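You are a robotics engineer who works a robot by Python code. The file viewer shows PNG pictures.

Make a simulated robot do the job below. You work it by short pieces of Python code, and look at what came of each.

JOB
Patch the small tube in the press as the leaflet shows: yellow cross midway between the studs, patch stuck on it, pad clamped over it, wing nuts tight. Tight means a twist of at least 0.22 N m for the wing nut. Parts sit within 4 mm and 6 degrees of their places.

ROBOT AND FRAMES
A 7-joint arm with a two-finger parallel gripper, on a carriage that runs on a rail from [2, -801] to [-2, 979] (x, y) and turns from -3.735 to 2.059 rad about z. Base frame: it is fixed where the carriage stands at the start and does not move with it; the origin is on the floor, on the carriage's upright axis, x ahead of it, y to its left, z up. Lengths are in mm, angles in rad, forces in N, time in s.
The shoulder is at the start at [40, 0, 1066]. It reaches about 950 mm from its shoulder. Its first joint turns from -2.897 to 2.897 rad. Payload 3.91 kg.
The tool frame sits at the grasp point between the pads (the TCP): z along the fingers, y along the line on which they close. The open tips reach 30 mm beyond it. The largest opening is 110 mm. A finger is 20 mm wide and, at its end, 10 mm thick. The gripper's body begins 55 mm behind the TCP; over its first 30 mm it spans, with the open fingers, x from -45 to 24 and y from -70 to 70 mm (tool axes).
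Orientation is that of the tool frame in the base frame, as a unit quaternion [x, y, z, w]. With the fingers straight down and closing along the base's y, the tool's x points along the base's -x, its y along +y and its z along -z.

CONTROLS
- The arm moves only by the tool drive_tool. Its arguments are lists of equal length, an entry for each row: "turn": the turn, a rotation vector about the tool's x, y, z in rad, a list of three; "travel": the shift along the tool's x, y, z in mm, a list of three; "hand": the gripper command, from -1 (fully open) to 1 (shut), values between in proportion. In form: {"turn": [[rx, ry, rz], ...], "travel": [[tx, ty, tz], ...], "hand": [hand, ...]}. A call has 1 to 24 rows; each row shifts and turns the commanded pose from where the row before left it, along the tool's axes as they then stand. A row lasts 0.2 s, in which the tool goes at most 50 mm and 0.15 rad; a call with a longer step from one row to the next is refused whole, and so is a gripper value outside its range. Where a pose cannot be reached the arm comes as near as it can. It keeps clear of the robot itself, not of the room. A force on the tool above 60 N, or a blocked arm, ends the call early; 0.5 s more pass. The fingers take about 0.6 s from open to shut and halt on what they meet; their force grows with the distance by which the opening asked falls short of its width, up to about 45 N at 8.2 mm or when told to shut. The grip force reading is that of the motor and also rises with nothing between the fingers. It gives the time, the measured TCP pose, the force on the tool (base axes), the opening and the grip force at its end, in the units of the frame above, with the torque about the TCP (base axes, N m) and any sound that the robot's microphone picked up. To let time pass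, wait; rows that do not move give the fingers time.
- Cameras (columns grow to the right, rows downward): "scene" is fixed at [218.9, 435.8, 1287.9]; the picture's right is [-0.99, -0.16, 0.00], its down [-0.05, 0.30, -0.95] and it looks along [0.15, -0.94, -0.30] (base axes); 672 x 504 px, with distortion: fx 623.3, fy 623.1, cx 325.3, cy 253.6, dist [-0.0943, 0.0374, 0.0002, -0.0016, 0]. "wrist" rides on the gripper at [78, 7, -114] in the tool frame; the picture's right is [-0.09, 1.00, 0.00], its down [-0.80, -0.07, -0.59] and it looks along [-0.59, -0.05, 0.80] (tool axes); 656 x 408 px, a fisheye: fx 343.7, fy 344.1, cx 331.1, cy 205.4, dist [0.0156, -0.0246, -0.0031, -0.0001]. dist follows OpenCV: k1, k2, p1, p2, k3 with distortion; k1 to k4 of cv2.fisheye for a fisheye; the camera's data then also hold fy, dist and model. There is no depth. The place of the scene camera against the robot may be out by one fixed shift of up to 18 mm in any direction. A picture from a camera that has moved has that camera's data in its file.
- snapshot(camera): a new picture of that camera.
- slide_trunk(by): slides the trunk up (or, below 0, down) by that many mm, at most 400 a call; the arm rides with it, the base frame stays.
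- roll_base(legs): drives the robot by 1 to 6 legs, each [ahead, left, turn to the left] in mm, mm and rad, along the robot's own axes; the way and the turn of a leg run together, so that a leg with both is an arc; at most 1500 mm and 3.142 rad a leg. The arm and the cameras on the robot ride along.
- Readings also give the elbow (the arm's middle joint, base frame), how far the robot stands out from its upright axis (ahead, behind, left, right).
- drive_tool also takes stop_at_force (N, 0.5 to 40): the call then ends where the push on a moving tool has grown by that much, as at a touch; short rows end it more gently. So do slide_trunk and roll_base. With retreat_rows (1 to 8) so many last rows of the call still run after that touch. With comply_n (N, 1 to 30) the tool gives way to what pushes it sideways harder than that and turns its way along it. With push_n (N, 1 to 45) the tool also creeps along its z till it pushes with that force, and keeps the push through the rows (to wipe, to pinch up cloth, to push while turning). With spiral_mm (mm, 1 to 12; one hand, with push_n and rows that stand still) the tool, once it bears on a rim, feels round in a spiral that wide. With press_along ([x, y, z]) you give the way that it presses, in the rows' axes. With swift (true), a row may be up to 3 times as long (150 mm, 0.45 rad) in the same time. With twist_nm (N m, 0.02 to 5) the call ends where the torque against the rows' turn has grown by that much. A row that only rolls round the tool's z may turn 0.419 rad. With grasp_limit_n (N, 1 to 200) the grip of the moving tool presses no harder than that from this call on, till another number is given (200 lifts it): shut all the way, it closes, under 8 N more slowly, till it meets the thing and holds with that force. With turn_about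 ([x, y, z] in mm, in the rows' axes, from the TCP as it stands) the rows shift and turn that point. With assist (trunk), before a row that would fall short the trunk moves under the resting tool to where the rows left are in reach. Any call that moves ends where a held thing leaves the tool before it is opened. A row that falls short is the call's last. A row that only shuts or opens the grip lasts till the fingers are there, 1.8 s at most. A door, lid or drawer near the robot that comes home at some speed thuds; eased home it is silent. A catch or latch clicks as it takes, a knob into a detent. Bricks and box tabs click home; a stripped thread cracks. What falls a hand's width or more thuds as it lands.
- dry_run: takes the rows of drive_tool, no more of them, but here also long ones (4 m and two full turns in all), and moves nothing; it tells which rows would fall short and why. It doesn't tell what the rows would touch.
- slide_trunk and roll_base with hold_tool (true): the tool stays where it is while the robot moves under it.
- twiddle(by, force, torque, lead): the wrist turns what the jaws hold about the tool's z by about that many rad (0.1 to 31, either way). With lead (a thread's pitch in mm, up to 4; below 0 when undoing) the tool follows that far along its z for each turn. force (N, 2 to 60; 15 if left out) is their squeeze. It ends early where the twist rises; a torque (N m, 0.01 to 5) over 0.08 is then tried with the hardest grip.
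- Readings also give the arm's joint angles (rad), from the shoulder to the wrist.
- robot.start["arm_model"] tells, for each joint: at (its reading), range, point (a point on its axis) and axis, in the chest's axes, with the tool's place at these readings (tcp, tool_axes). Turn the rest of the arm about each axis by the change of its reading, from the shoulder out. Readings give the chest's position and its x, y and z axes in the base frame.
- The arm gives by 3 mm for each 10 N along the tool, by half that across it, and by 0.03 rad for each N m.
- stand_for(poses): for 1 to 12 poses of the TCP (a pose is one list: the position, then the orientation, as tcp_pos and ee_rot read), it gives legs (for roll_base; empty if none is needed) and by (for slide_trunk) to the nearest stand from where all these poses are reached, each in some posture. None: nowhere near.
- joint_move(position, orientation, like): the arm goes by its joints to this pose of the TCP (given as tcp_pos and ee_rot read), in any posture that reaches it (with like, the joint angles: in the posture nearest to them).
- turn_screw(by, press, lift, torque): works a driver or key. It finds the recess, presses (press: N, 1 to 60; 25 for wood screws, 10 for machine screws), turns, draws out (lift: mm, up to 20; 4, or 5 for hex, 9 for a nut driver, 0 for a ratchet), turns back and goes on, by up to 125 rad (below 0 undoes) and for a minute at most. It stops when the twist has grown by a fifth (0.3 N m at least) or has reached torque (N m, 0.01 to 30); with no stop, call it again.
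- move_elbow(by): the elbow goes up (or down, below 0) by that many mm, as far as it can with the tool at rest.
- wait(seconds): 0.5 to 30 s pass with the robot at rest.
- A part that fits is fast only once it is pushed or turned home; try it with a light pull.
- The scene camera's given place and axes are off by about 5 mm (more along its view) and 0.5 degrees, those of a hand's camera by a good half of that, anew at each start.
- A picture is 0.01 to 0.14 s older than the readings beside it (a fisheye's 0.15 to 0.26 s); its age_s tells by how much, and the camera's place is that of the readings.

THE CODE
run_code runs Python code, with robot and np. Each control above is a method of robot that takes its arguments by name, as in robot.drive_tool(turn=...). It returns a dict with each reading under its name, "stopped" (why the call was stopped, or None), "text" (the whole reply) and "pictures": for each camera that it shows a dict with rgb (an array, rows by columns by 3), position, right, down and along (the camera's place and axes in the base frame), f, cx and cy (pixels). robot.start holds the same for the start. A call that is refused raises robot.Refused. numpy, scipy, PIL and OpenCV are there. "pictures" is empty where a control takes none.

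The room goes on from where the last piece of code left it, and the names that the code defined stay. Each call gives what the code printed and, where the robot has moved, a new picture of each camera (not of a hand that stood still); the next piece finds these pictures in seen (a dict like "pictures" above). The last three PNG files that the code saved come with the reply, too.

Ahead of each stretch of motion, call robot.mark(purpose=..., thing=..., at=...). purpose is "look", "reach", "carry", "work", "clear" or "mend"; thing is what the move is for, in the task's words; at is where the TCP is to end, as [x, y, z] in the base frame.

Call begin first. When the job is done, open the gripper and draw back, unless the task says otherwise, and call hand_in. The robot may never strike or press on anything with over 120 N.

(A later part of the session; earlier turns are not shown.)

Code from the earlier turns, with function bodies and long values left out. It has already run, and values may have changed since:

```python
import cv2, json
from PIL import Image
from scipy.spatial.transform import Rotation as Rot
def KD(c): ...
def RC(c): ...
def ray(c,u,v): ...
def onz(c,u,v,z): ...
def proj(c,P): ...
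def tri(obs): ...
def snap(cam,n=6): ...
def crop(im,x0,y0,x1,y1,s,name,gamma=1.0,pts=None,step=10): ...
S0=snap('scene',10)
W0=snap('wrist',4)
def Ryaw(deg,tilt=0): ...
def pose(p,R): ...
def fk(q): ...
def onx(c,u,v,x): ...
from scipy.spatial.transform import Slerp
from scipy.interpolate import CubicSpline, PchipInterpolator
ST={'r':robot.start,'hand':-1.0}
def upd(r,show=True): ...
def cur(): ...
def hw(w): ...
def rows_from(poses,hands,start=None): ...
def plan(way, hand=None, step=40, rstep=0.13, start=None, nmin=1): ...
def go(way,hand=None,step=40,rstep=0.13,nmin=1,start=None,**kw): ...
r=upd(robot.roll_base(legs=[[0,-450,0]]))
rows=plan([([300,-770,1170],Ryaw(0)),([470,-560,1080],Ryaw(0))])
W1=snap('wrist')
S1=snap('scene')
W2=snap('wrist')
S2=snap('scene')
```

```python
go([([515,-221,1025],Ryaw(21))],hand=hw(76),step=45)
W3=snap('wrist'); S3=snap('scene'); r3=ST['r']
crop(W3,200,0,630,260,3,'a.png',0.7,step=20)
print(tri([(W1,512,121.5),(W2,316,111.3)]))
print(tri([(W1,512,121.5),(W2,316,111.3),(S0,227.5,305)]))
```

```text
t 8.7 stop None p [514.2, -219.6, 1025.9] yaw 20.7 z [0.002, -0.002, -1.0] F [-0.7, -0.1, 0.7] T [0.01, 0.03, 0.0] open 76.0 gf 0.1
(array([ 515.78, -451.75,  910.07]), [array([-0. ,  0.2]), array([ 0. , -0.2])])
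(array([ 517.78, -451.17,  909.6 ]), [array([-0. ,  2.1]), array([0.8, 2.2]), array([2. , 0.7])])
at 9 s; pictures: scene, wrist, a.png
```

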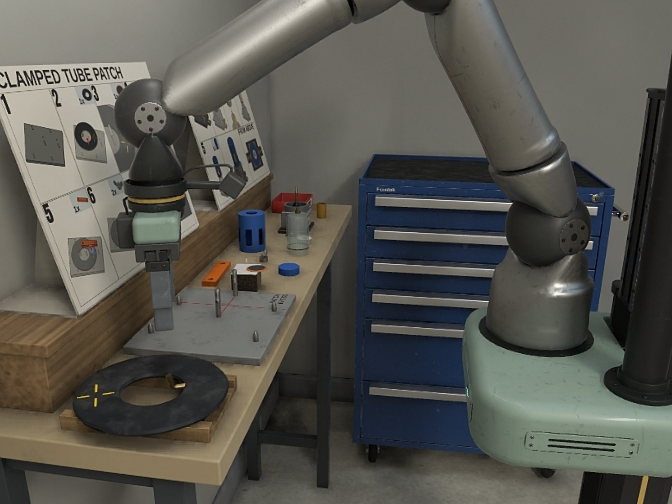

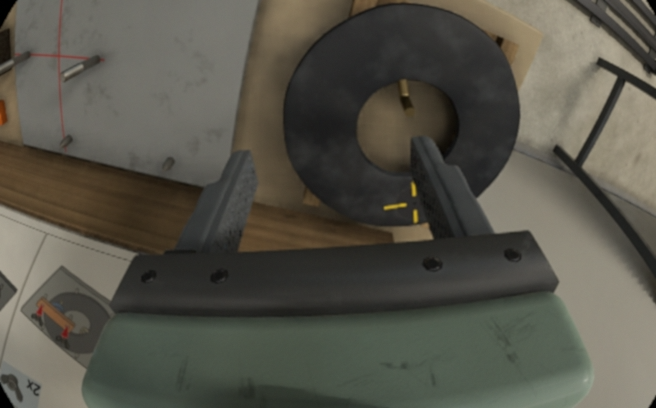

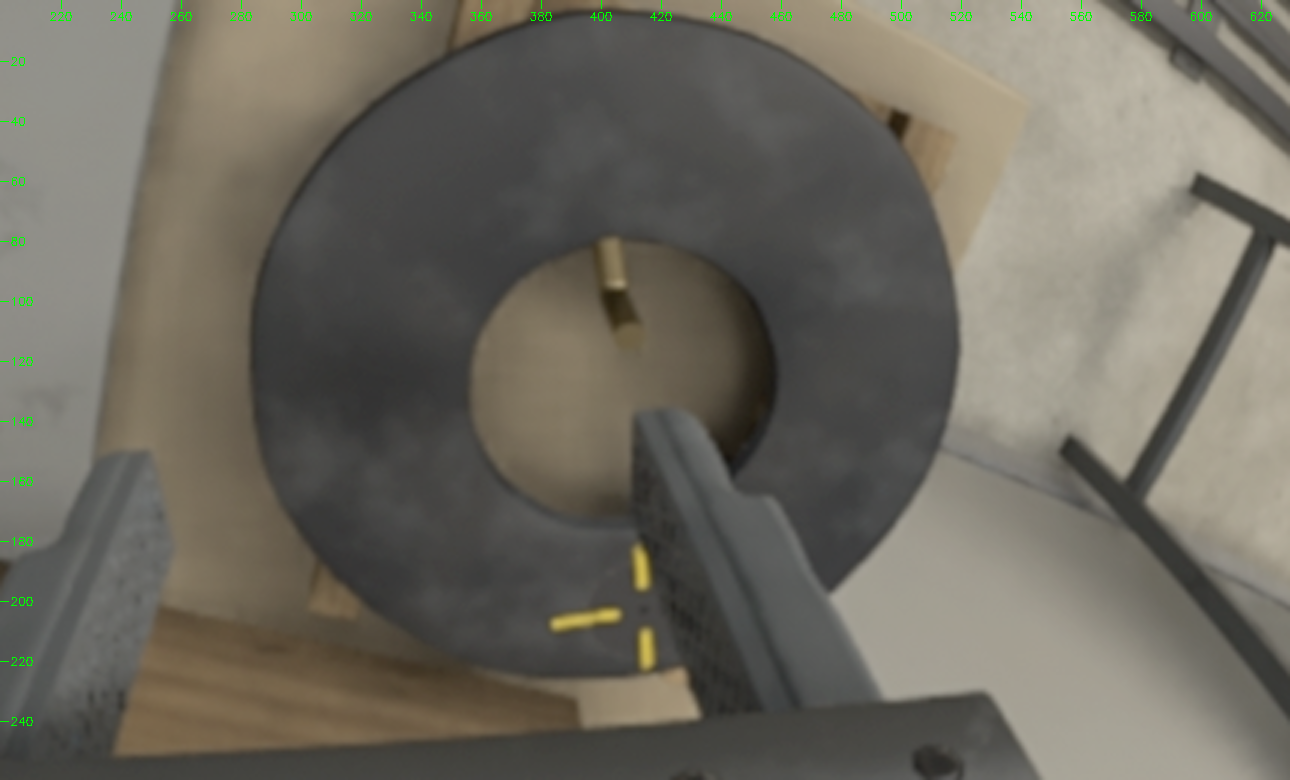

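```python
def mont(items,name,h=10,s=14,cols=4,gamma=0.7):
    tiles=[]
    for lab,c,u,v in items:
        n=2*h*s
        M=np.array([[1/s,0,u-h+0.5/s],[0,1/s,v-h+0.5/s]])
        a=cv2.warpAffine(c['rgb'],M,(n,n),flags=cv2.INTER_CUBIC|cv2.WARP_INVERSE_MAP).astype(float)
        lo,hi=a.min(),a.max(); a=(255*((a-lo)/(hi-lo+1e-6))**gamma).astype(np.uint8).copy()
        for k in range(-h,h+1,1):
            L=8 if k%5==0 else 3
            cv2.line(a,(n//2+k*s,0),(n//2+k*s,L),(0,255,0),1);cv2.line(a,(0,n//2+k*s),(L,n//2+k*s),(0,255,0),1)
        cv2.drawMarker(a,(n//2,n//2),(0,255,255),cv2.MARKER_CROSS,12,1)
        cv2.putText(a,'%s %.1f,%.1f'%(lab,u,v),(8,n-6),0,.45,(0,255,0),1)
        tiles.append(a)
    while len(tiles)%cols: tiles.append(np.zeros_like(tiles[0]))
    Image.fromarray(np.vstack([np.hstack(tiles[i:i+cols]) for i in range(0,len(tiles),cols)])).save(name)
V=dict(S0=S0,W1=W1,W2=W2,W3=W3,S3=S3)
OBS={
'redx':{'W1':(512,121.5),'W2':(316,111.3),'W3':(58.5,55.5),'S0':(227.5,305)},
'top1':{'W1':(578,144),'W2':(383.7,139.7),'W3':(65.5,76),'S0':(217,288.8)},
'top2':{'W1':(484.7,145.3),'W2':(245.3,134.3),'S0':(234.3,269.3)},
'redendx':{'W2':(313.3,211.7),'W3':(62,147)},
'redendy':{'W2':(387,115),'W3':(104,60),'S0':(216.5,317.5)},
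'pNR':{'W1':(649,36),'W2':(544.5,17),'S0':(260,358)},
'pFL':{'W1':(431,217),'W2':(240,212),'W3':(22,147)},
'hole1':{'W1':(376.5,195.3),'W2':(180.5,182.7),'S0':(210.2,278.4)},
'hole2':{'W1':(281.8,207.8),'W2':(105,187),'S0':(222.2,262.8)},
'patch':{'W1':(381,116.7),'W2':(152,101.3),'S0':(256.2,267.3)},
'ycross':{'W2':(616.5,202),'W3':(414,202.5),'S0':(95.5,394.7)},
'blkA':{'W1':(354,169.7),'W2':(139.3,153.7),'S0':(235.5,263.3)},
'blkB':{'W1':(423,158.3),'W2':(199.3,145.7),'S0':(230.5,273.5)},
'blkC':{'W1':(417.5,104.7),'W2':(185.3,88.7),'S0':(256.3,274)},
}
it=[(k+' '+v,V[v],*o[v]) for k,o in OBS.items() for v in o]
mont(it[:20],'a.png',cols=5);mont(it[20:],'b.png',cols=5)
```

```text
at 9 s; pictures: a.png, b.png
```

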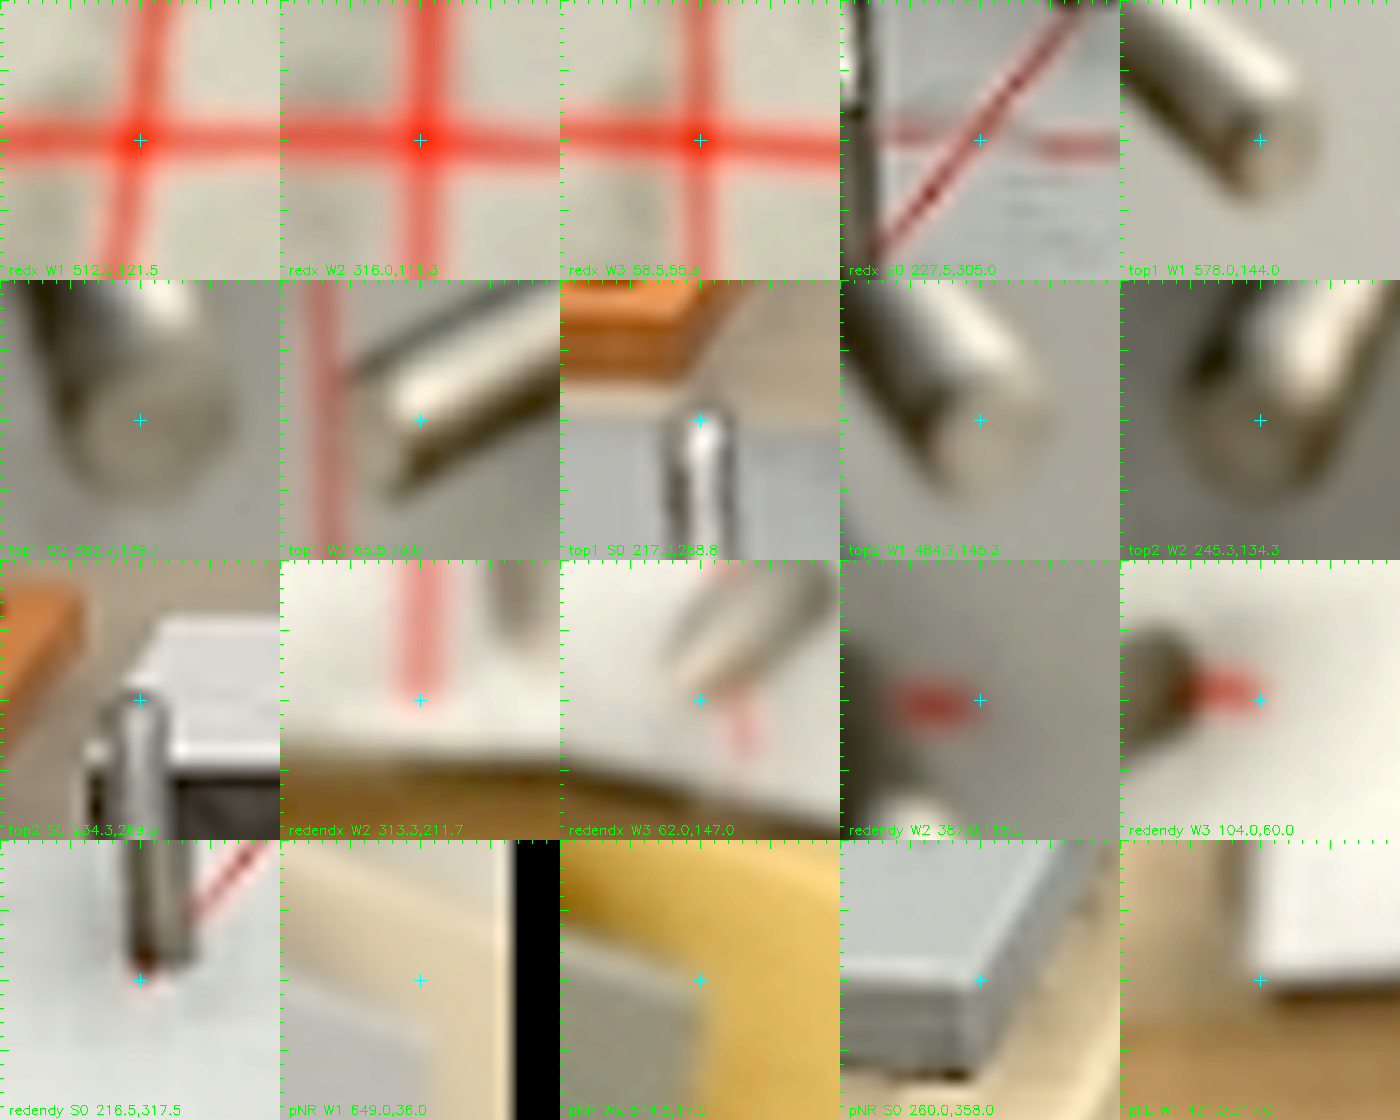

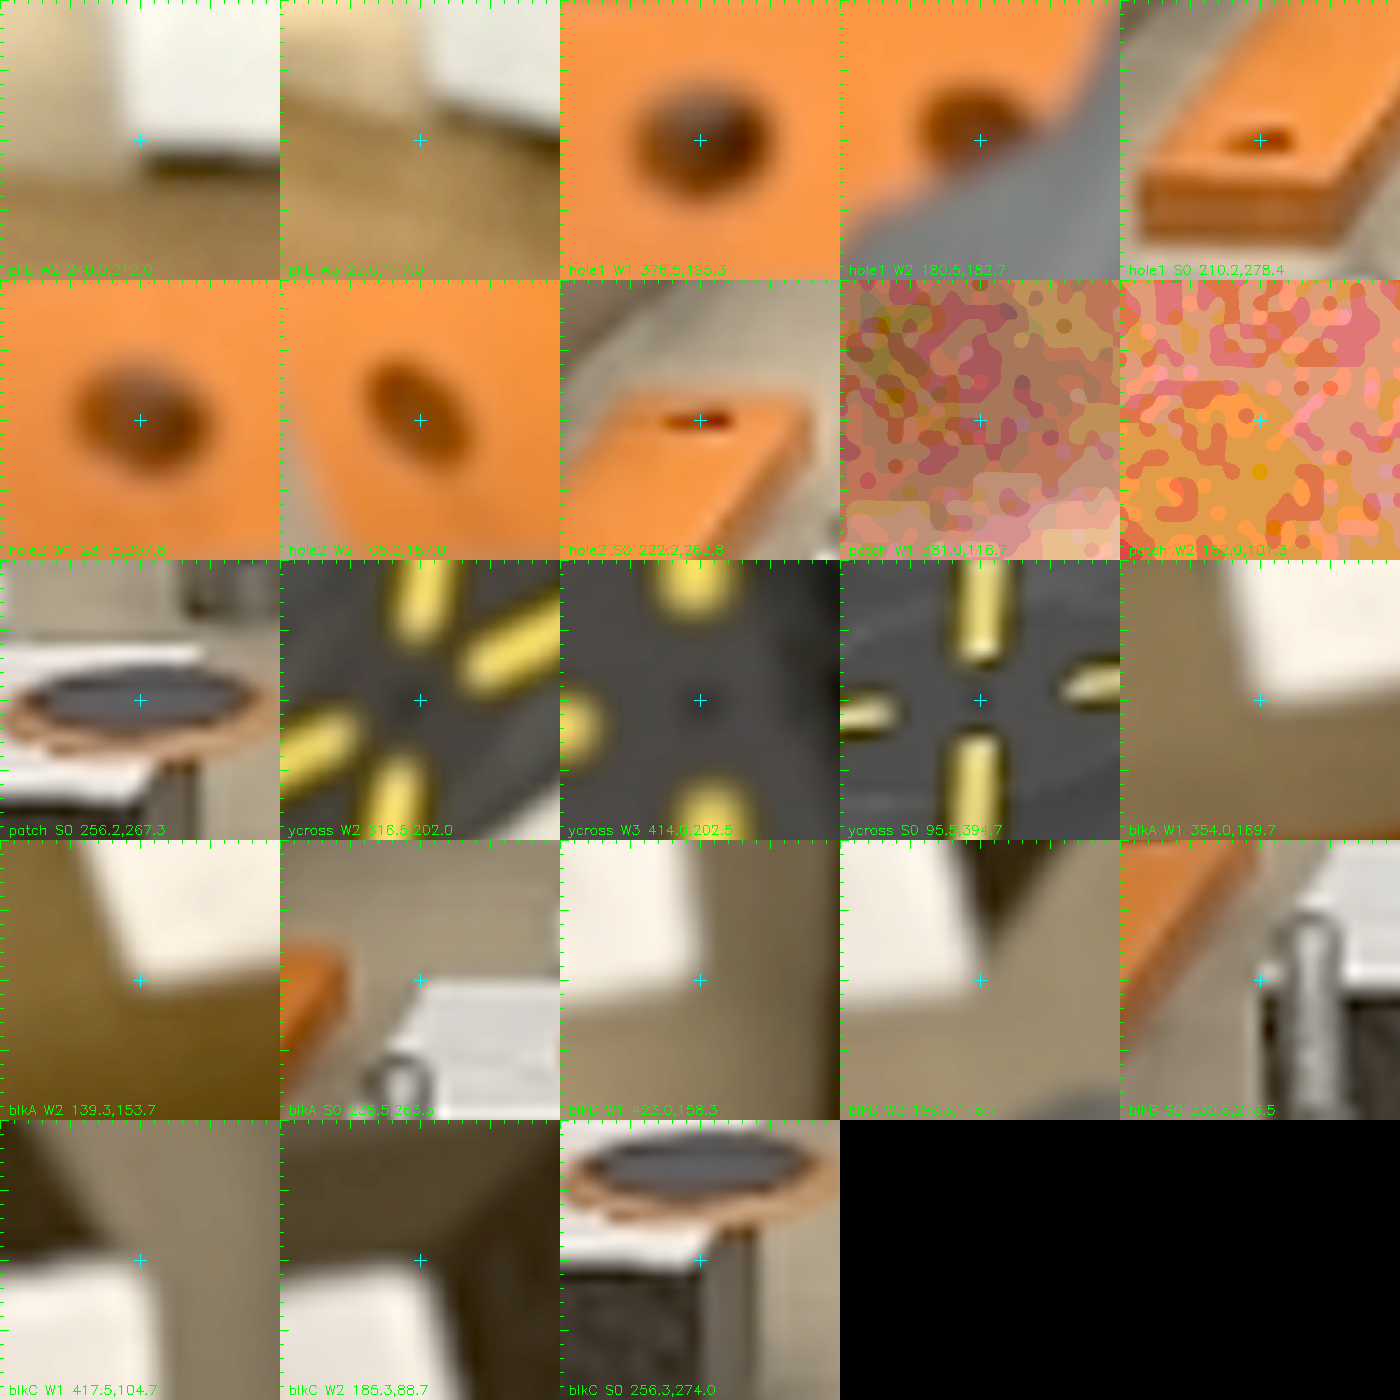

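```python
OBS={
'redx':{'W1':(511.9,121.6),'W2':(316.2,111.4),'W3':(58.4,55.6),'S0':(227.0,305.0)},
'top1':{'W1':(579.3,144.9),'W2':(384.0,140.9),'W3':(62.6,77.5),'S0':(217,288.8)},
'top2':{'W1':(485.1,146.6),'W2':(244.7,135.6),'S0':(234.2,269.4)},
'redendx':{'W2':(313.1,212.2),'W3':(65.5,151.3)},
'redendy':{'W2':(386.5,115.4),'W3':(104,59.5)},
'pNR':{'W1':(650,40),'W2':(545.2,17),'S0':(258.8,358.2)},
'pFL':{'W1':(430.3,217.3),'W2':(239.3,212.3),'W3':(22.3,144.3)},
'hole1':{'W1':(376.7,195.5),'S0':(210.2,278.4)},
'hole2':{'W1':(281.9,207.8),'W2':(104.8,186.7),'S0':(222.1,262.8)},
'ycross':{'W2':(615.6,202.4),'W3':(414.1,203.0),'S0':(95.4,394.6)},
'blkA':{'W1':(353.8,170.1),'W2':(138.8,154.4),'S0':(235.8,263.3)},
'blkB':{'W1':(423.2,158.5),'W2':(199.4,146.5)},
'blkC':{'W1':(417.8,104.4),'W2':(185.6,88.7),'S0':(256.1,274.2)},
}
def toolpose(c):
    # tool pose from the wrist camera's given pose
    R=RC(c)@RCT.T; return np.array(c['position'])-R@PCT,R
p3=np.array(r3['tcp_pos']);R3=Rot.from_quat(r3['ee_rot']).as_matrix()
print(R3.T@(W3['position']-p3)); print((R3.T@RC(W3)).round(4).tolist())
s=robot.start;R0=Rot.from_quat(s['ee_rot']).as_matrix()
print(R0.T@(W0['position']-np.array(s['tcp_pos']))); print((R0.T@RC(W0)).round(4).tolist())
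print(robot.snapshot(camera='wrist')['text']); print(r3['ee_rot'])
def tips(w): return np.array([[x,y*(w/2+d),30] for y in(-1,1) for x in(10,-10) for d in (0,10)])
Pw=tips(76)@R3.T+p3
crop(W3,210,120,470,220,5,'a.png',0.6,pts=proj(W3,Pw))
crop(S3,130,240,200,345,9,'b.png',0.6,pts=proj(S3,Pw))
print(proj(W3,Pw),proj(S3,Pw))
```

```text
[  79.08    7.29 -112.64]
[[-0.0872, -0.8006, -0.5928], [0.9962, -0.0693, -0.0532], [0.0016, -0.5952, 0.8036]]
[  78.4    5.8 -113.1]
[[-0.0876, -0.8019, -0.5911], [0.9961, -0.0697, -0.0532], [0.0014, -0.5935, 0.8049]]
taken
[-0.18, 0.984, -0.001, 0.001]
[[248.84 149.34]
 [229.09 151.51]
 [257.19 184.59]
 [238.44 186.19]
 [410.9  136.65]
 [431.69 135.68]
 [409.56 173.44]
 [429.15 172.25]] [[179.89 299.27]
 [180.03 296.42]
 [163.83 300.37]
 [164.16 297.5 ]
 [178.73 323.26]
 [178.57 326.78]
 [161.09 324.57]
 [160.69 328.11]]
at 9 s; pictures: a.png, b.png
```

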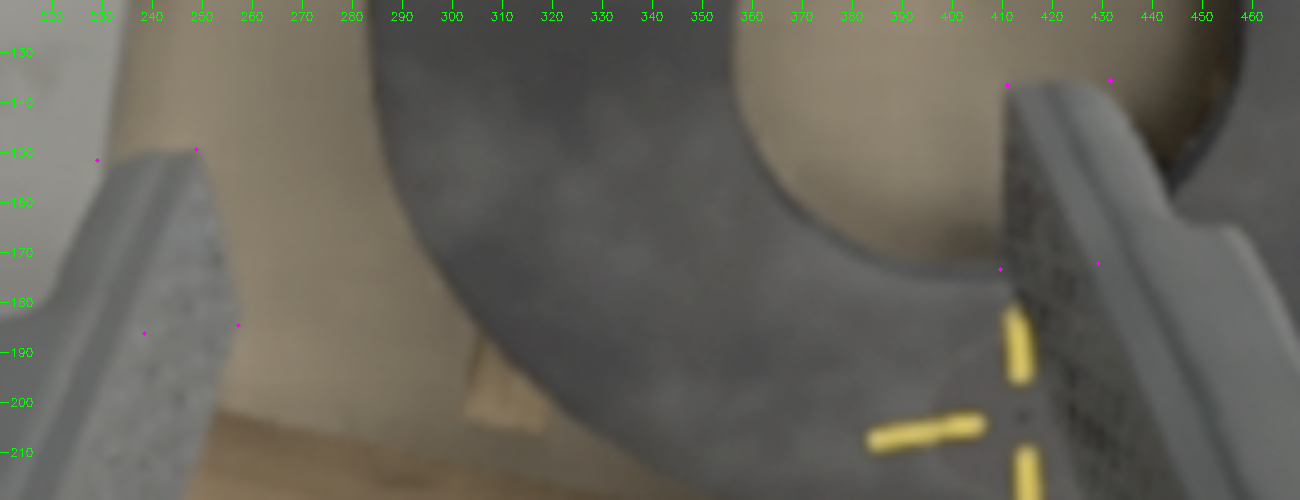

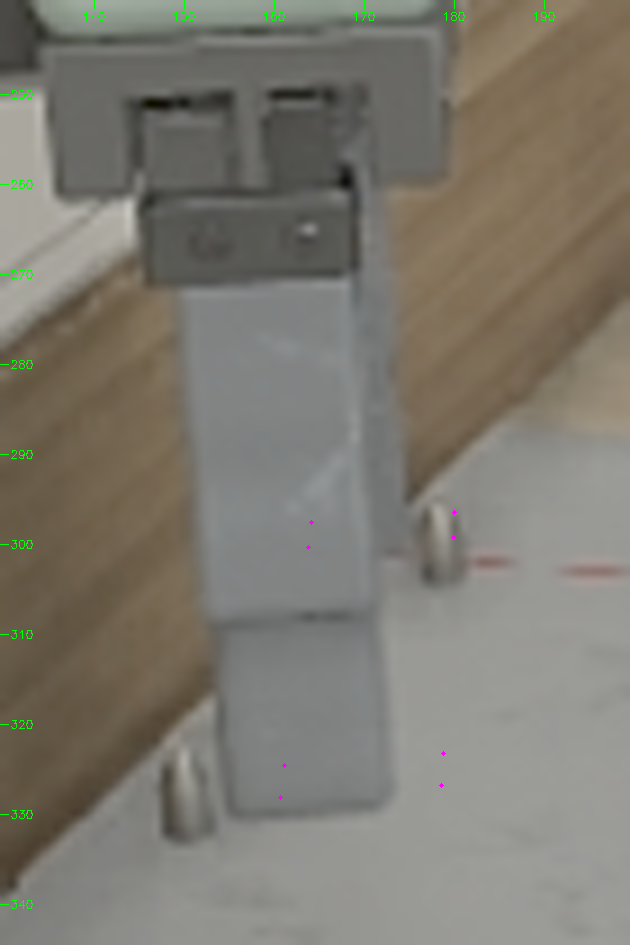

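```python
TP={'W0':[50.3,-425.8,1222.1],'W1':[485.4,-601.4,1046.2],'W2':[504.6,-441.5,1034.7],'W3':[514.2,-219.6,1025.9]}
V['W0']=W0
for k in TP: print(k,RC(V[k]).T@(np.array(TP[k])-V[k]['position']),RC(V[k])[2].round(4).tolist())
print(seen['wrist']['position'] if 'wrist' in seen else None,W3['position'],r3['pictures']['wrist']['position'] if r3['pictures'] else None, robot.start['pictures']['wrist']['position'],W0['position'])
mont([('a',W3,248.8,149.3),('b',W3,257.2,184.6),('c',W3,410.9,136.6),('d',W3,409.6,173.4),('a',W2,216,153.5),('b',W0,226.5,186),('c',W2,444.5,135),('d',W2,441.5,169),
 ('s',S3,155.3,330.5),('s',S3,173.3,329),('s',S2,215,264),('s',S2,229,264),('s',S1,252,230),('s',S1,264,230)],'a.png',cols=4)
```

```text
W0 [  1.25  -3.85 137.68] [-0.0014, 0.5935, -0.8049]
W1 [  0.34  -3.12 137.66] [-0.0014, 0.595, -0.8037]
W2 [  0.21  -2.75 135.88] [0.0023, 0.5934, -0.8048]
W3 [ -0.18  -3.22 137.78] [-0.0038, 0.5966, -0.8025]
[ 437.4 -240.6 1138.4] [ 437.4 -240.6 1138.4] None [ -28.1 -420.  1335.2] [ -28.1 -420.  1335.2]
at 9 s; pictures: a.png
```

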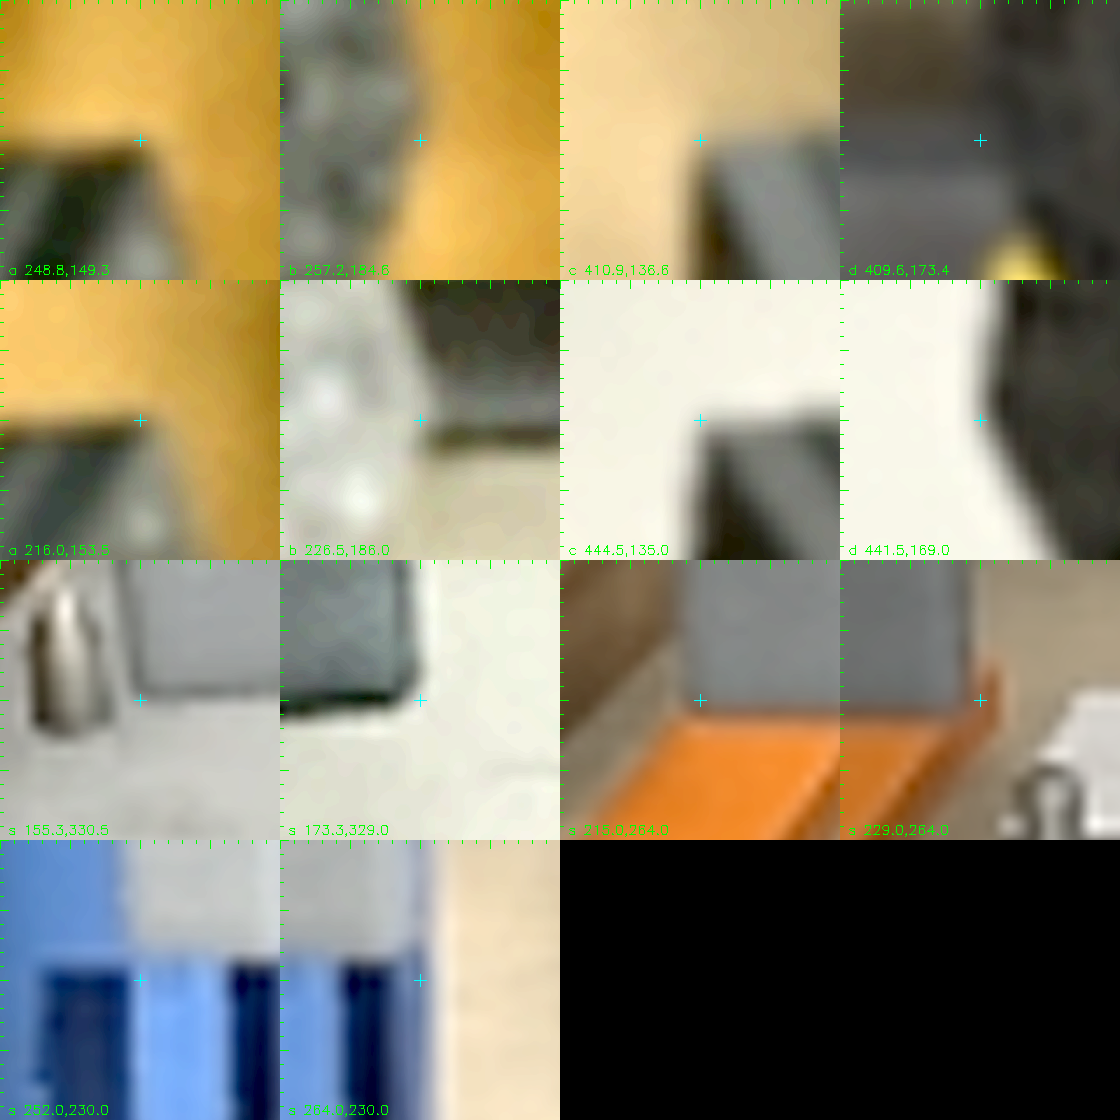

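```python
from scipy.optimize import least_squares
RCT=Rot.from_matrix(np.array([[-0.0874,-0.8015,-0.5916],[0.9961,-0.0697,-0.0532],[0.0014,-0.594,0.8045]])).as_matrix()
PCT=np.array([78.7,6.7,-112.4])
def tool0(k):
    c=V[k]; R=Rot.from_matrix(RC(c)).as_matrix()@RCT.T
    return 0.5*(np.array(c['position'])-R@PCT+np.array(TP[k])),R
def fproj(c,Q):
    Q=np.atleast_2d(Q); D=c['dist']
    if c['model']=='fisheye':
        r=np.hypot(Q[:,0],Q[:,1])+1e-12; t=np.arctan2(r,Q[:,2]); td=t*(1+D[0]*t**2+D[1]*t**4+D[2]*t**6+D[3]*t**8)
        x=Q[:,0]/r*td;y=Q[:,1]/r*td
    else:
        a=Q[:,0]/Q[:,2];b=Q[:,1]/Q[:,2];r2=a*a+b*b;k=1+D[0]*r2+D[1]*r2**2
        x=a*k+2*D[2]*a*b+D[3]*(r2+2*a*a);y=b*k+D[2]*(r2+2*b*b)+2*D[3]*a*b
    return np.c_[c['f']*x+c['cx'],c['fy']*y+c['cy']]
def proj(c,P): return fproj(c,(np.atleast_2d(np.array(P,float))-c['position'])@RC(c))
def mk(c,p,R):
    d=dict(c);d['position']=p;d['right'],d['down'],d['along']=R.T;return d
TIPW=[([10,-38,30],(249.4,149.6)),([-10,-38,30],(257.6,183.8)),([10,38,30],(410.3,136.7)),([10,-55,30],(216.6,153.4)),([-10,-55,30],(227.3,185.6)),([10,55,30],(444.7,135.1)),([-10,55,30],(441.7,169))]
TIPS=[('W3',[0,47,30],(164.3,329.6)),('W2',[0,64,30],(221,265)),('W1',[0,64,30],(257.6,228.5))]
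def BA(show=True):
    global C,PT,TOOL,WC
    ws=[k for k in TP if k!='W0']; names=list(OBS)
    P0=np.array([tri([(V[v],*uv) for v,uv in OBS[n].items()])[0] for n in names])
    t0={k:tool0(k) for k in ws}; RS=Rot.from_matrix(RC(S0)).as_matrix()
    def cams(x):
        pc=PCT+x[:3];Rc=Rot.from_rotvec(x[3:6]*1e-3).as_matrix()@RCT
        cs={};tl={}
        for i,k in enumerate(ws):
            e=x[12+6*i:18+6*i];p=t0[k][0]+e[:3];R=Rot.from_rotvec(e[3:]*1e-3).as_matrix()@t0[k][1]
            tl[k]=(p,R);cs[k]=mk(V[k],p+R@pc,R@Rc)
        for k in V:
            if k[0]=='S': cs[k]=mk(V[k],S0['position']+x[6:9],Rot.from_rotvec(x[9:12]*1e-3).as_matrix()@RS)
        return cs,tl,mk(W0,pc,Rc)
    n0=12+6*len(ws)
    def res(x):
        cs,tl,wc=cams(x);P=x[n0:].reshape(-1,3)
        r=[x[:3]/2,x[3:6]/4,x[6:9]/12,x[9:12]/8,(x[12:n0].reshape(-1,6)/[.4,.4,.4,1.5,1.5,1.5]).ravel()]
        for n,p in zip(names,P):
            for v,uv in OBS[n].items(): r.append((proj(cs[v],p)[0]-uv)/.35)
        for p,uv in TIPW: r.append((proj(wc,p)[0]-uv)/.6)
        for k,p,uv in TIPS: r.append((proj(cs['S0'],tl[k][0]+tl[k][1]@p)[0]-uv)/.5)
        return np.concatenate(r)
    s=least_squares(res,np.r_[np.zeros(n0),P0.ravel()],loss='soft_l1',f_scale=1.5)
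    C,TOOL,WC=cams(s.x);PT=dict(zip(names,s.x[n0:].reshape(-1,3)))
    print('cost',s.cost,'wrist',s.x[:6],'scene',s.x[6:12])
    if show:
        for k,e in zip(ws,s.x[12:n0].reshape(-1,6)): print(k,e)
        for n in names: print(n,PT[n],{v:(proj(C[v],PT[n])[0]-uv).round(1).tolist() for v,uv in OBS[n].items()})
        print([(proj(WC,p)[0]-uv).round(1).tolist() for p,uv in TIPW],[(proj(C['S0'],TOOL[k][0]+TOOL[k][1]@p)[0]-uv).round(1).tolist() for k,p,uv in TIPS])
BA()
def ortho(c,cx,cy,z,hx,hy,s,name=None,gamma=0.7,marks=(),circ=(),tick=10):
    # picture: right = +y, down = +x
    ys=cy+(np.arange(int(2*hy*s))+.5)/s-hy; xs=cx+(np.arange(int(2*hx*s))+.5)/s-hx
    Y,X=np.meshgrid(ys,xs); uv=proj(c,np.c_[X.ravel(),Y.ravel(),np.full(X.size,z)]).reshape(*X.shape,2).astype(np.float32)
    a=cv2.remap(c['rgb'],uv[...,0],uv[...,1],cv2.INTER_CUBIC); a=(255*(a/255.)**gamma).astype(np.uint8)
    px=lambda x,y:(int(round((y-cy+hy)*s-.5)),int(round((x-cx+hx)*s-.5)))
    for y in np.arange(np.ceil((cy-hy)/tick)*tick,cy+hy,tick): u=px(cx,y)[0];cv2.line(a,(u,0),(u,8),(0,255,0));cv2.putText(a,'%d'%y,(u-16,20),0,.35,(0,255,0))
    for x in np.arange(np.ceil((cx-hx)/tick)*tick,cx+hx,tick): v=px(x,cy)[1];cv2.line(a,(0,v),(8,v),(0,255,0));cv2.putText(a,'%d'%x,(10,v+4),0,.35,(0,255,0))
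    for m in marks: cv2.drawMarker(a,px(m[0],m[1]),(0,255,255),cv2.MARKER_CROSS,10,1)
    for x,y,r in circ:
        for t in np.arange(0,6.283,min(.25,9/(r*s))): cv2.circle(a,px(x+r*np.cos(t),y+r*np.sin(t)),1,(255,0,255),-1)
    if name: Image.fromarray(a).save(name)
    return a
ortho(C['W3'],515,-160,PT['ycross'][2],110,125,5,'a.png',marks=[PT['ycross']]);
```

```text
cost 20.782693859739286 wrist [ 1.21  0.92 -2.27  1.15 -1.31  1.51] scene [-1.32 -9.4   5.94  7.75  5.47 -0.83]
W1 [ 0.14  0.05 -0.05 -0.11  0.24  0.31]
W2 [-0.16  0.33 -0.04  0.32 -0.51  0.02]
W3 [ 0.02 -0.4   0.08 -0.92  0.06 -0.55]
redx [ 515.55 -450.89  910.99] {'W1': [-0.2, -0.2], 'W2': [0.2, 0.0], 'W3': [-0.2, 0.1], 'S0': [-0.1, -0.0]}
top1 [ 515.81 -406.89  954.94] {'W1': [-0.2, 0.3], 'W2': [0.2, -0.2], 'W3': [-0.4, -0.2], 'S0': [-0.6, 0.2]}
top2 [ 515.59 -494.52  955.3 ] {'W1': [0.2, 0.3], 'W2': [-0.2, -0.3], 'S0': [-0.4, 0.3]}
redendx [ 608.81 -451.25  910.41] {'W2': [-0.0, 0.0], 'W3': [0.0, -0.0]}
redendy [ 515.5  -399.1   910.96] {'W2': [0.0, -0.1], 'W3': [-0.0, 0.1]}
pNR [ 419.34 -285.65  910.22] {'W1': [0.1, -0.3], 'W2': [-0.1, 0.2], 'S0': [0.0, -0.0]}
pFL [ 612.27 -517.76  910.97] {'W1': [0.1, -0.2], 'W2': [-0.3, 0.3], 'W3': [0.2, -0.1]}
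hole1 [ 584.44 -569.26  908.5 ] {'W1': [0.0, 0.0], 'S0': [0.0, 0.0]}
hole2 [ 590.61 -656.86  908.27] {'W1': [-0.1, -0.1], 'W2': [0.1, 0.2], 'S0': [0.2, -0.0]}
ycross [ 570.35 -136.58  926.13] {'W2': [0.0, -0.0], 'W3': [-0.0, 0.1], 'S0': [0.1, 0.1]}
blkA [ 541.68 -589.03  933.09] {'W1': [-0.1, 0.2], 'W2': [0.2, -0.1], 'S0': [0.2, -0.1]}
blkB [ 534.86 -535.01  933.83] {'W1': [-0.0, 0.0], 'W2': [0.0, -0.0]}
blkC [ 491.09 -540.28  932.32] {'W1': [0.1, -0.0], 'W2': [-0.1, 0.1], 'S0': [0.1, 0.2]}
[[0.5, -0.5], [0.6, 0.1], [-0.5, -0.3], [0.6, -0.6], [-0.2, 1.1], [-0.3, -0.3], [-0.4, 1.8]] [[0.1, -0.5], [0.5, 0.0], [-0.1, -1.0]]
at 9 s; pictures: a.png
```

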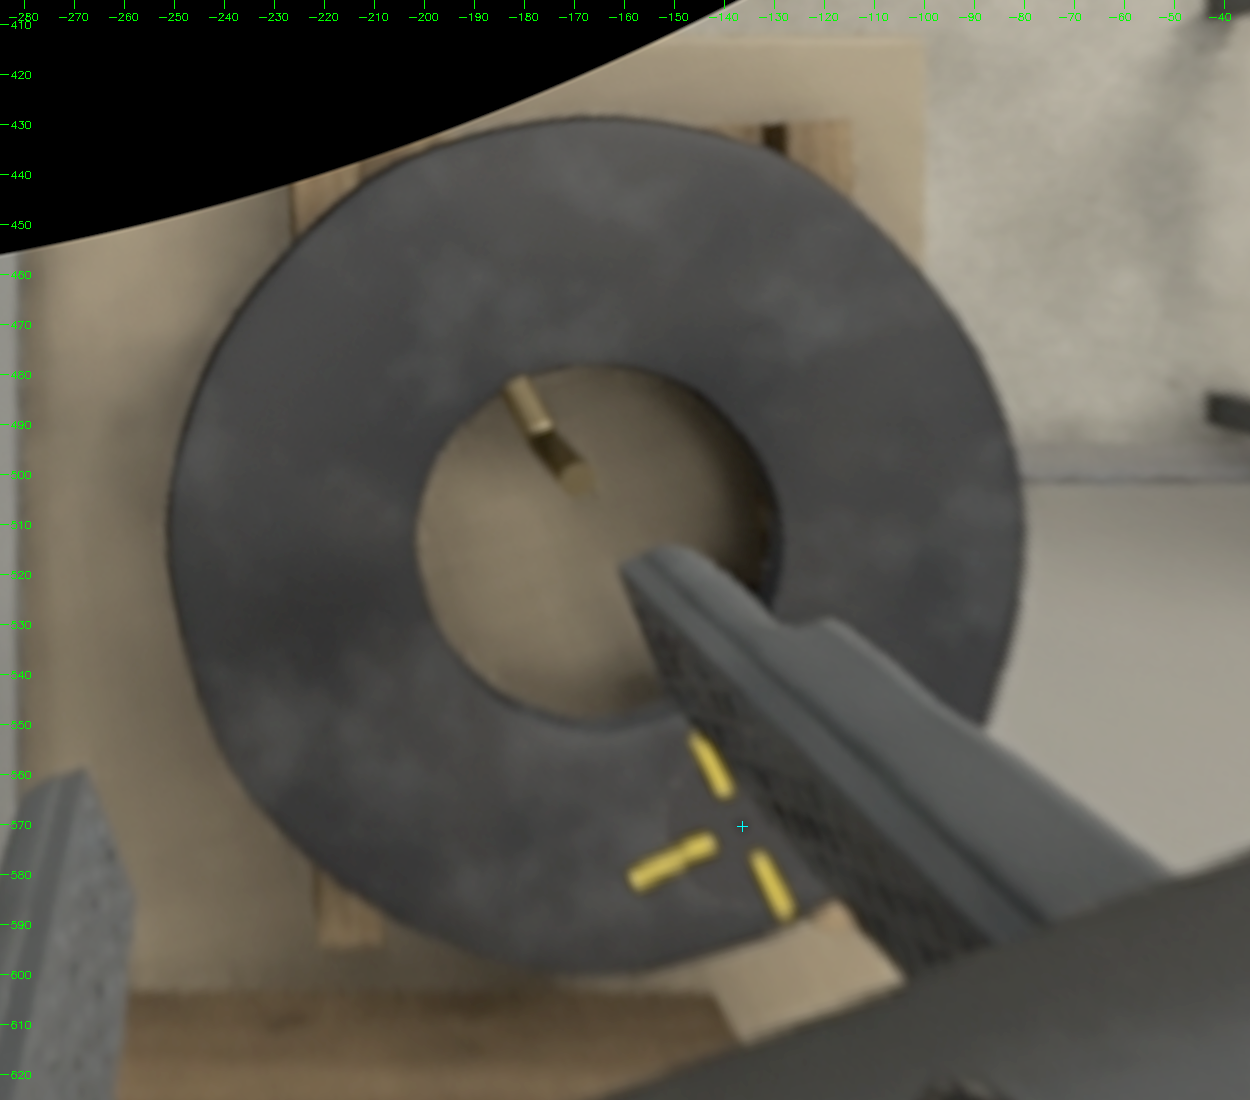

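```python
a=ortho(C['W2'],515,-400,911,110,125,5,'a.png',marks=[PT['redx'],PT['top1'],PT['top2']],circ=[(515.55,-450.9+62.3,85.5),(515.55,-450.9+62.3,37)])
t=np.arange(0,6.283,.08)
def circ3(x,y,z,r): return np.c_[x+r*np.cos(t),y+r*np.sin(t),np.full(t.size,z)]
pts=np.vstack([proj(C['S0'],circ3(514.7,-165.3,z,r)) for z in(926,920) for r in(85.5,37)])
crop(S0,55,340,245,445,7,'b.png',0.6,pts=pts)
uv=proj(C['W3'],[429,-114.5,PT['ycross'][2]])[0]
print(tri([(C['W3'],*uv),(C['S0'],208.5,428.5)]), 'bottom',onx(C['S0'],208.7,441.6,429))
```

```text
(array([ 427.91, -109.34,  916.85]), [array([ 0.1, -1.1]), array([-0.8, -0. ])]) bottom [ 429.   -112.23  898.31]
at 9 s; pictures: a.png, b.png
```

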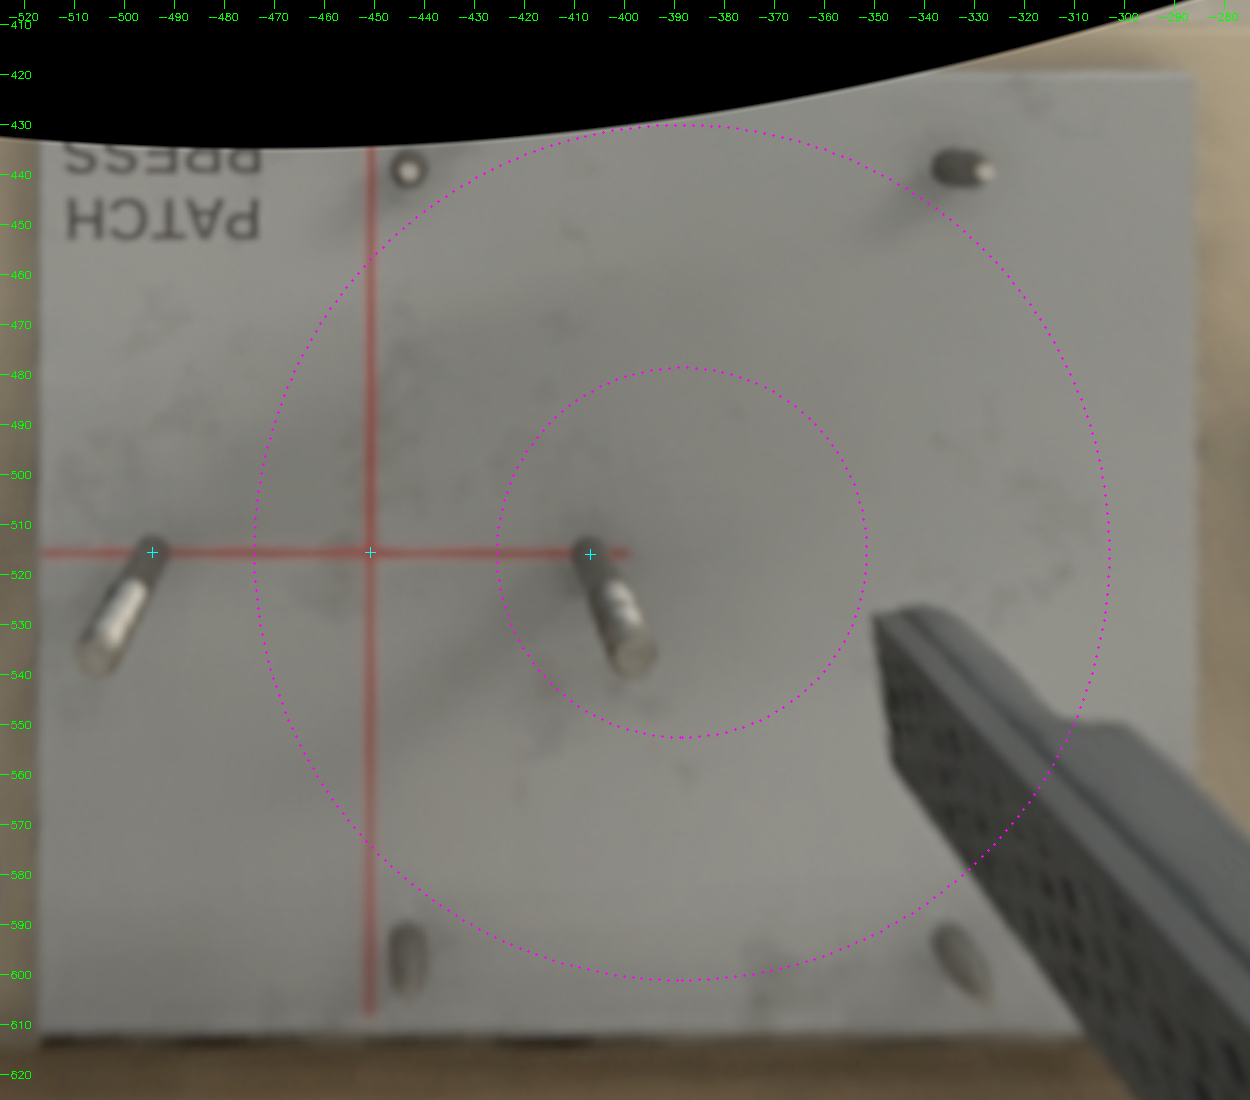

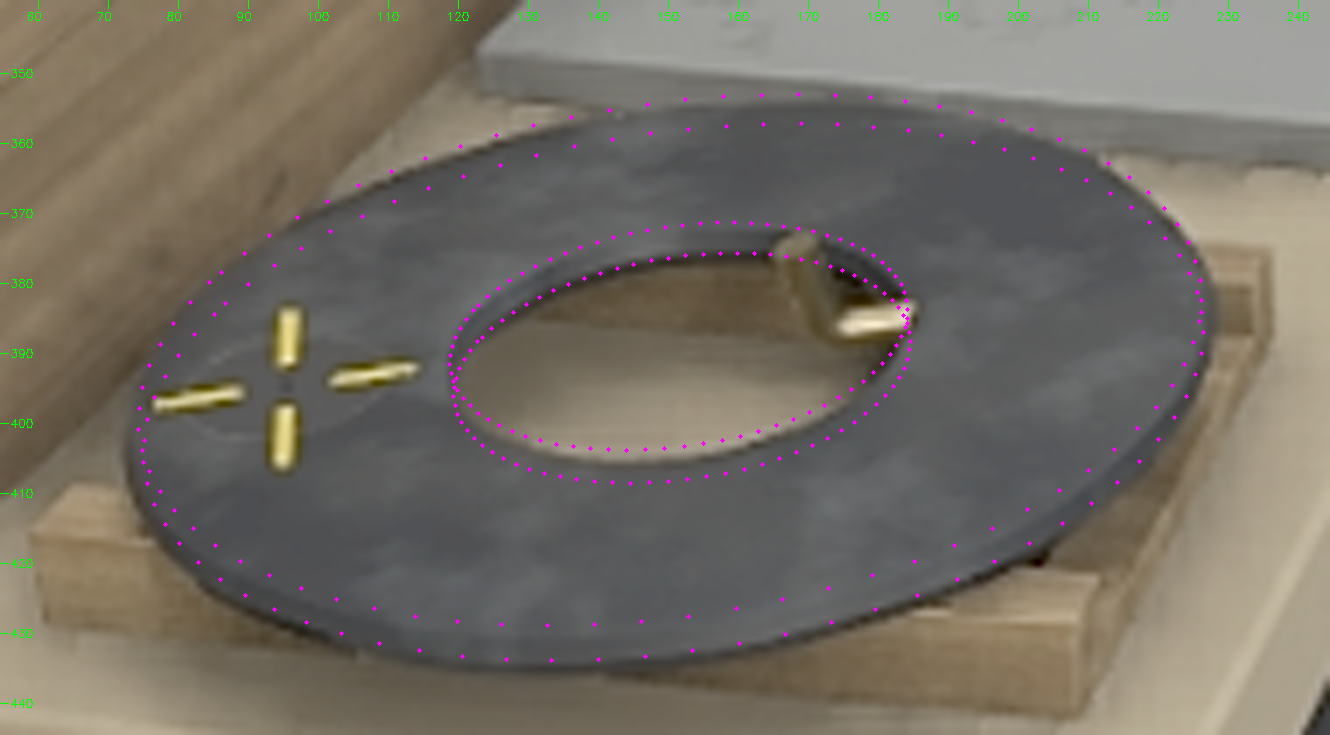

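```python
robot.mark(purpose='reach',thing='small tube',at=[543.7,-218.8,947.5])
go([([543.7,-218.8,985],Ryaw(26.7)),([543.7,-218.8,947.5],Ryaw(26.7))],step=16)
def view(n):
    V['W%d'%n]=snap('wrist');V['S%d'%n]=snap('scene');TP['W%d'%n]=ST['r']['tcp_pos']
    p,R=tool0('W%d'%n);TOOL['W%d'%n]=(p,R)
    C['W%d'%n]=mk(V['W%d'%n],p+R@WC['position'],R@RC(WC));C['S%d'%n]=mk(V['S%d'%n],C['S0']['position'],RC(C['S0']))
    print('tool',p,'yaw %.2f'%np.degrees(np.arctan2(-R[0,1],R[1,1])),R[:,2].round(4).tolist())
    return C['W%d'%n],C['S%d'%n]
w,s=view(4)
crop(s,55,300,245,445,6,'a.png',0.6)
```

```text
t 10.3 stop None p [545.1, -217.2, 946.4] yaw 27.0 z [0.003, 0.005, -1.0] F [-0.5, -0.1, 0.6] T [0.03, 0.0, 0.02] open 76.0 gf 0.1
tool [ 544.39 -217.59  946.8 ] yaw 26.84 [0.0003, 0.0059, -1.0]
at 10 s; pictures: scene, wrist, a.png
```

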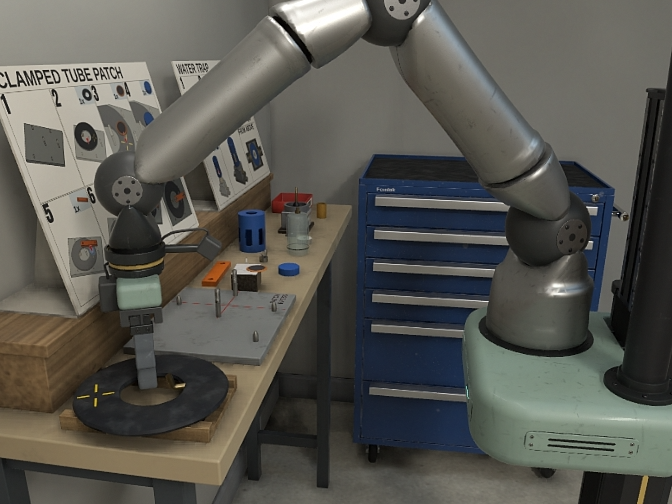

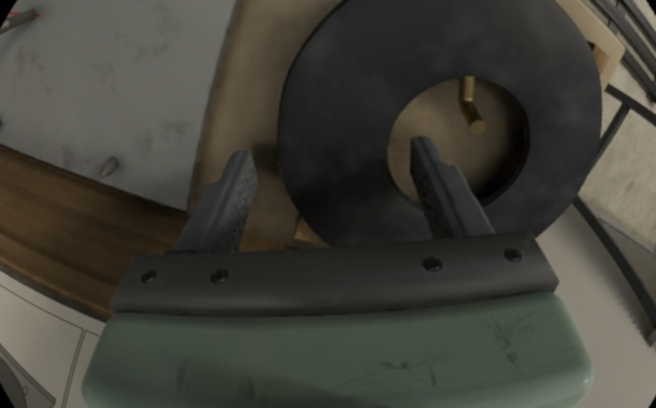

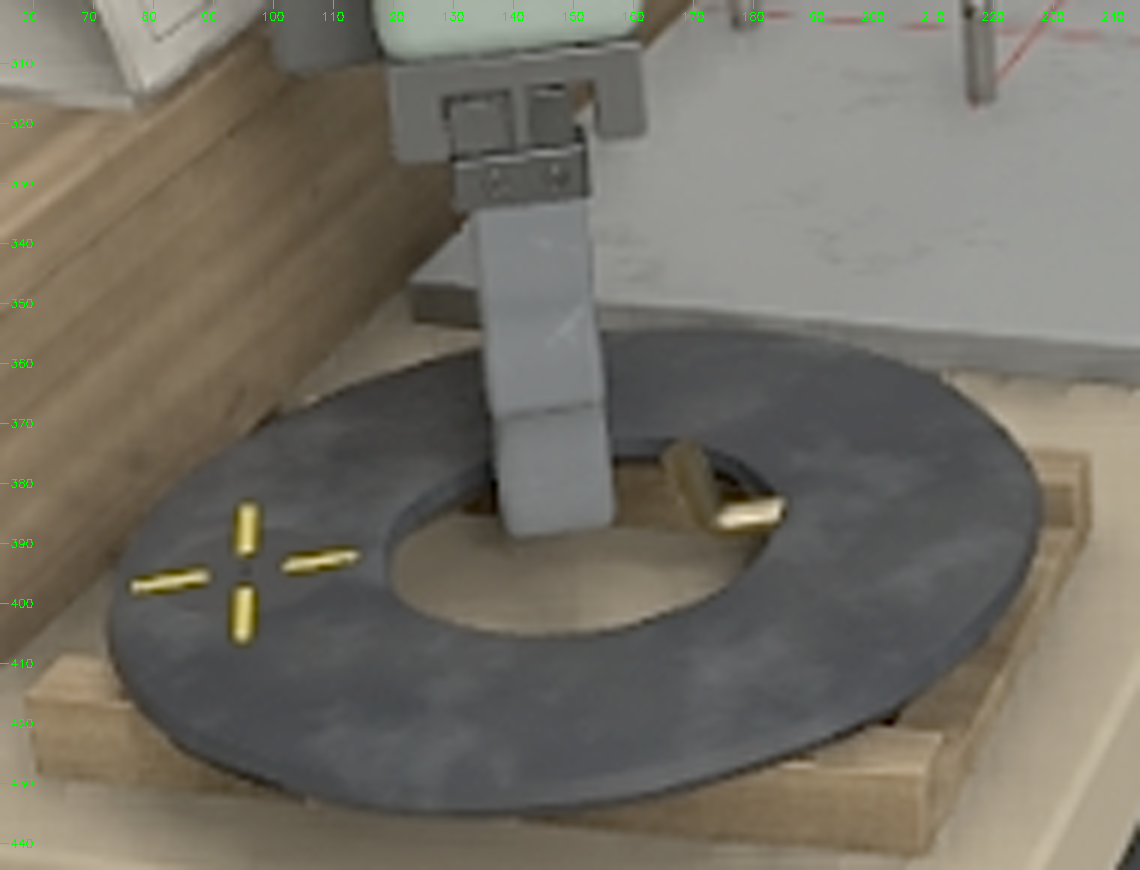

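```python
def grip(h,n=1,**kw):
    r=robot.drive_tool(turn=[[0,0,0]]*n,travel=[[0,0,0]]*n,hand=[h]*n,**kw);ST['hand']=h;return upd(r)
r=grip(1.0,grasp_limit_n=30);print(r['text'])
w,s=view(5)
crop(s,55,300,245,445,6,'a.png',0.6)
ortho(w,515,-165,922,100,110,5,'b.png',circ=[(516.1,-163.9,87.3),(516.1,-163.9,37)]);
```

```text
t 11.6 stop None p [545.1, -217.1, 946.4] yaw 27.0 z [0.001, 0.006, -1.0] F [-0.2, 0.4, 0.2] T [-0.03, 0.0, -0.01] open 53.7 gf 26.1
t: 11.6
tcp_pos: [545.1, -217.1, 946.4]
ee_rot: [-0.233, 0.972, 0.003, 0.001]
wrist_force: [-0.2, 0.4, 0.2]
mean force: [0.06, 0.17, 0.28]
wrist_torque: [-0.03, 0.0, -0.01]
opening: 53.7
gripper_force: 26.1
joint angles: [-0.461, 0.62, -0.056, 1.648, 0.049, 0.873, -0.084]
elbow: [266.7, -333.7, 1352.9]
joints allow a turn about the tool's z of: [3.84, -3.665]
trunk travel left (down, up): [-511.0, 79.0]
robot x, y, heading: [3.3, -446.7, 0.001]
stands out: [600.0, 209.0, 1634.0, 566.0]
chest position: [1.2, -444.0, 1067.3]
chest axes: [[1.0, 0.0, 0.0], [0.0, 1.0, 0.0], [0.0, 0.0, 1.0]]
tool [ 544.41 -217.52  946.82] yaw 26.79 [0.0005, 0.0068, -1.0]
at 12 s; pictures: scene, wrist, a.png, b.png
```

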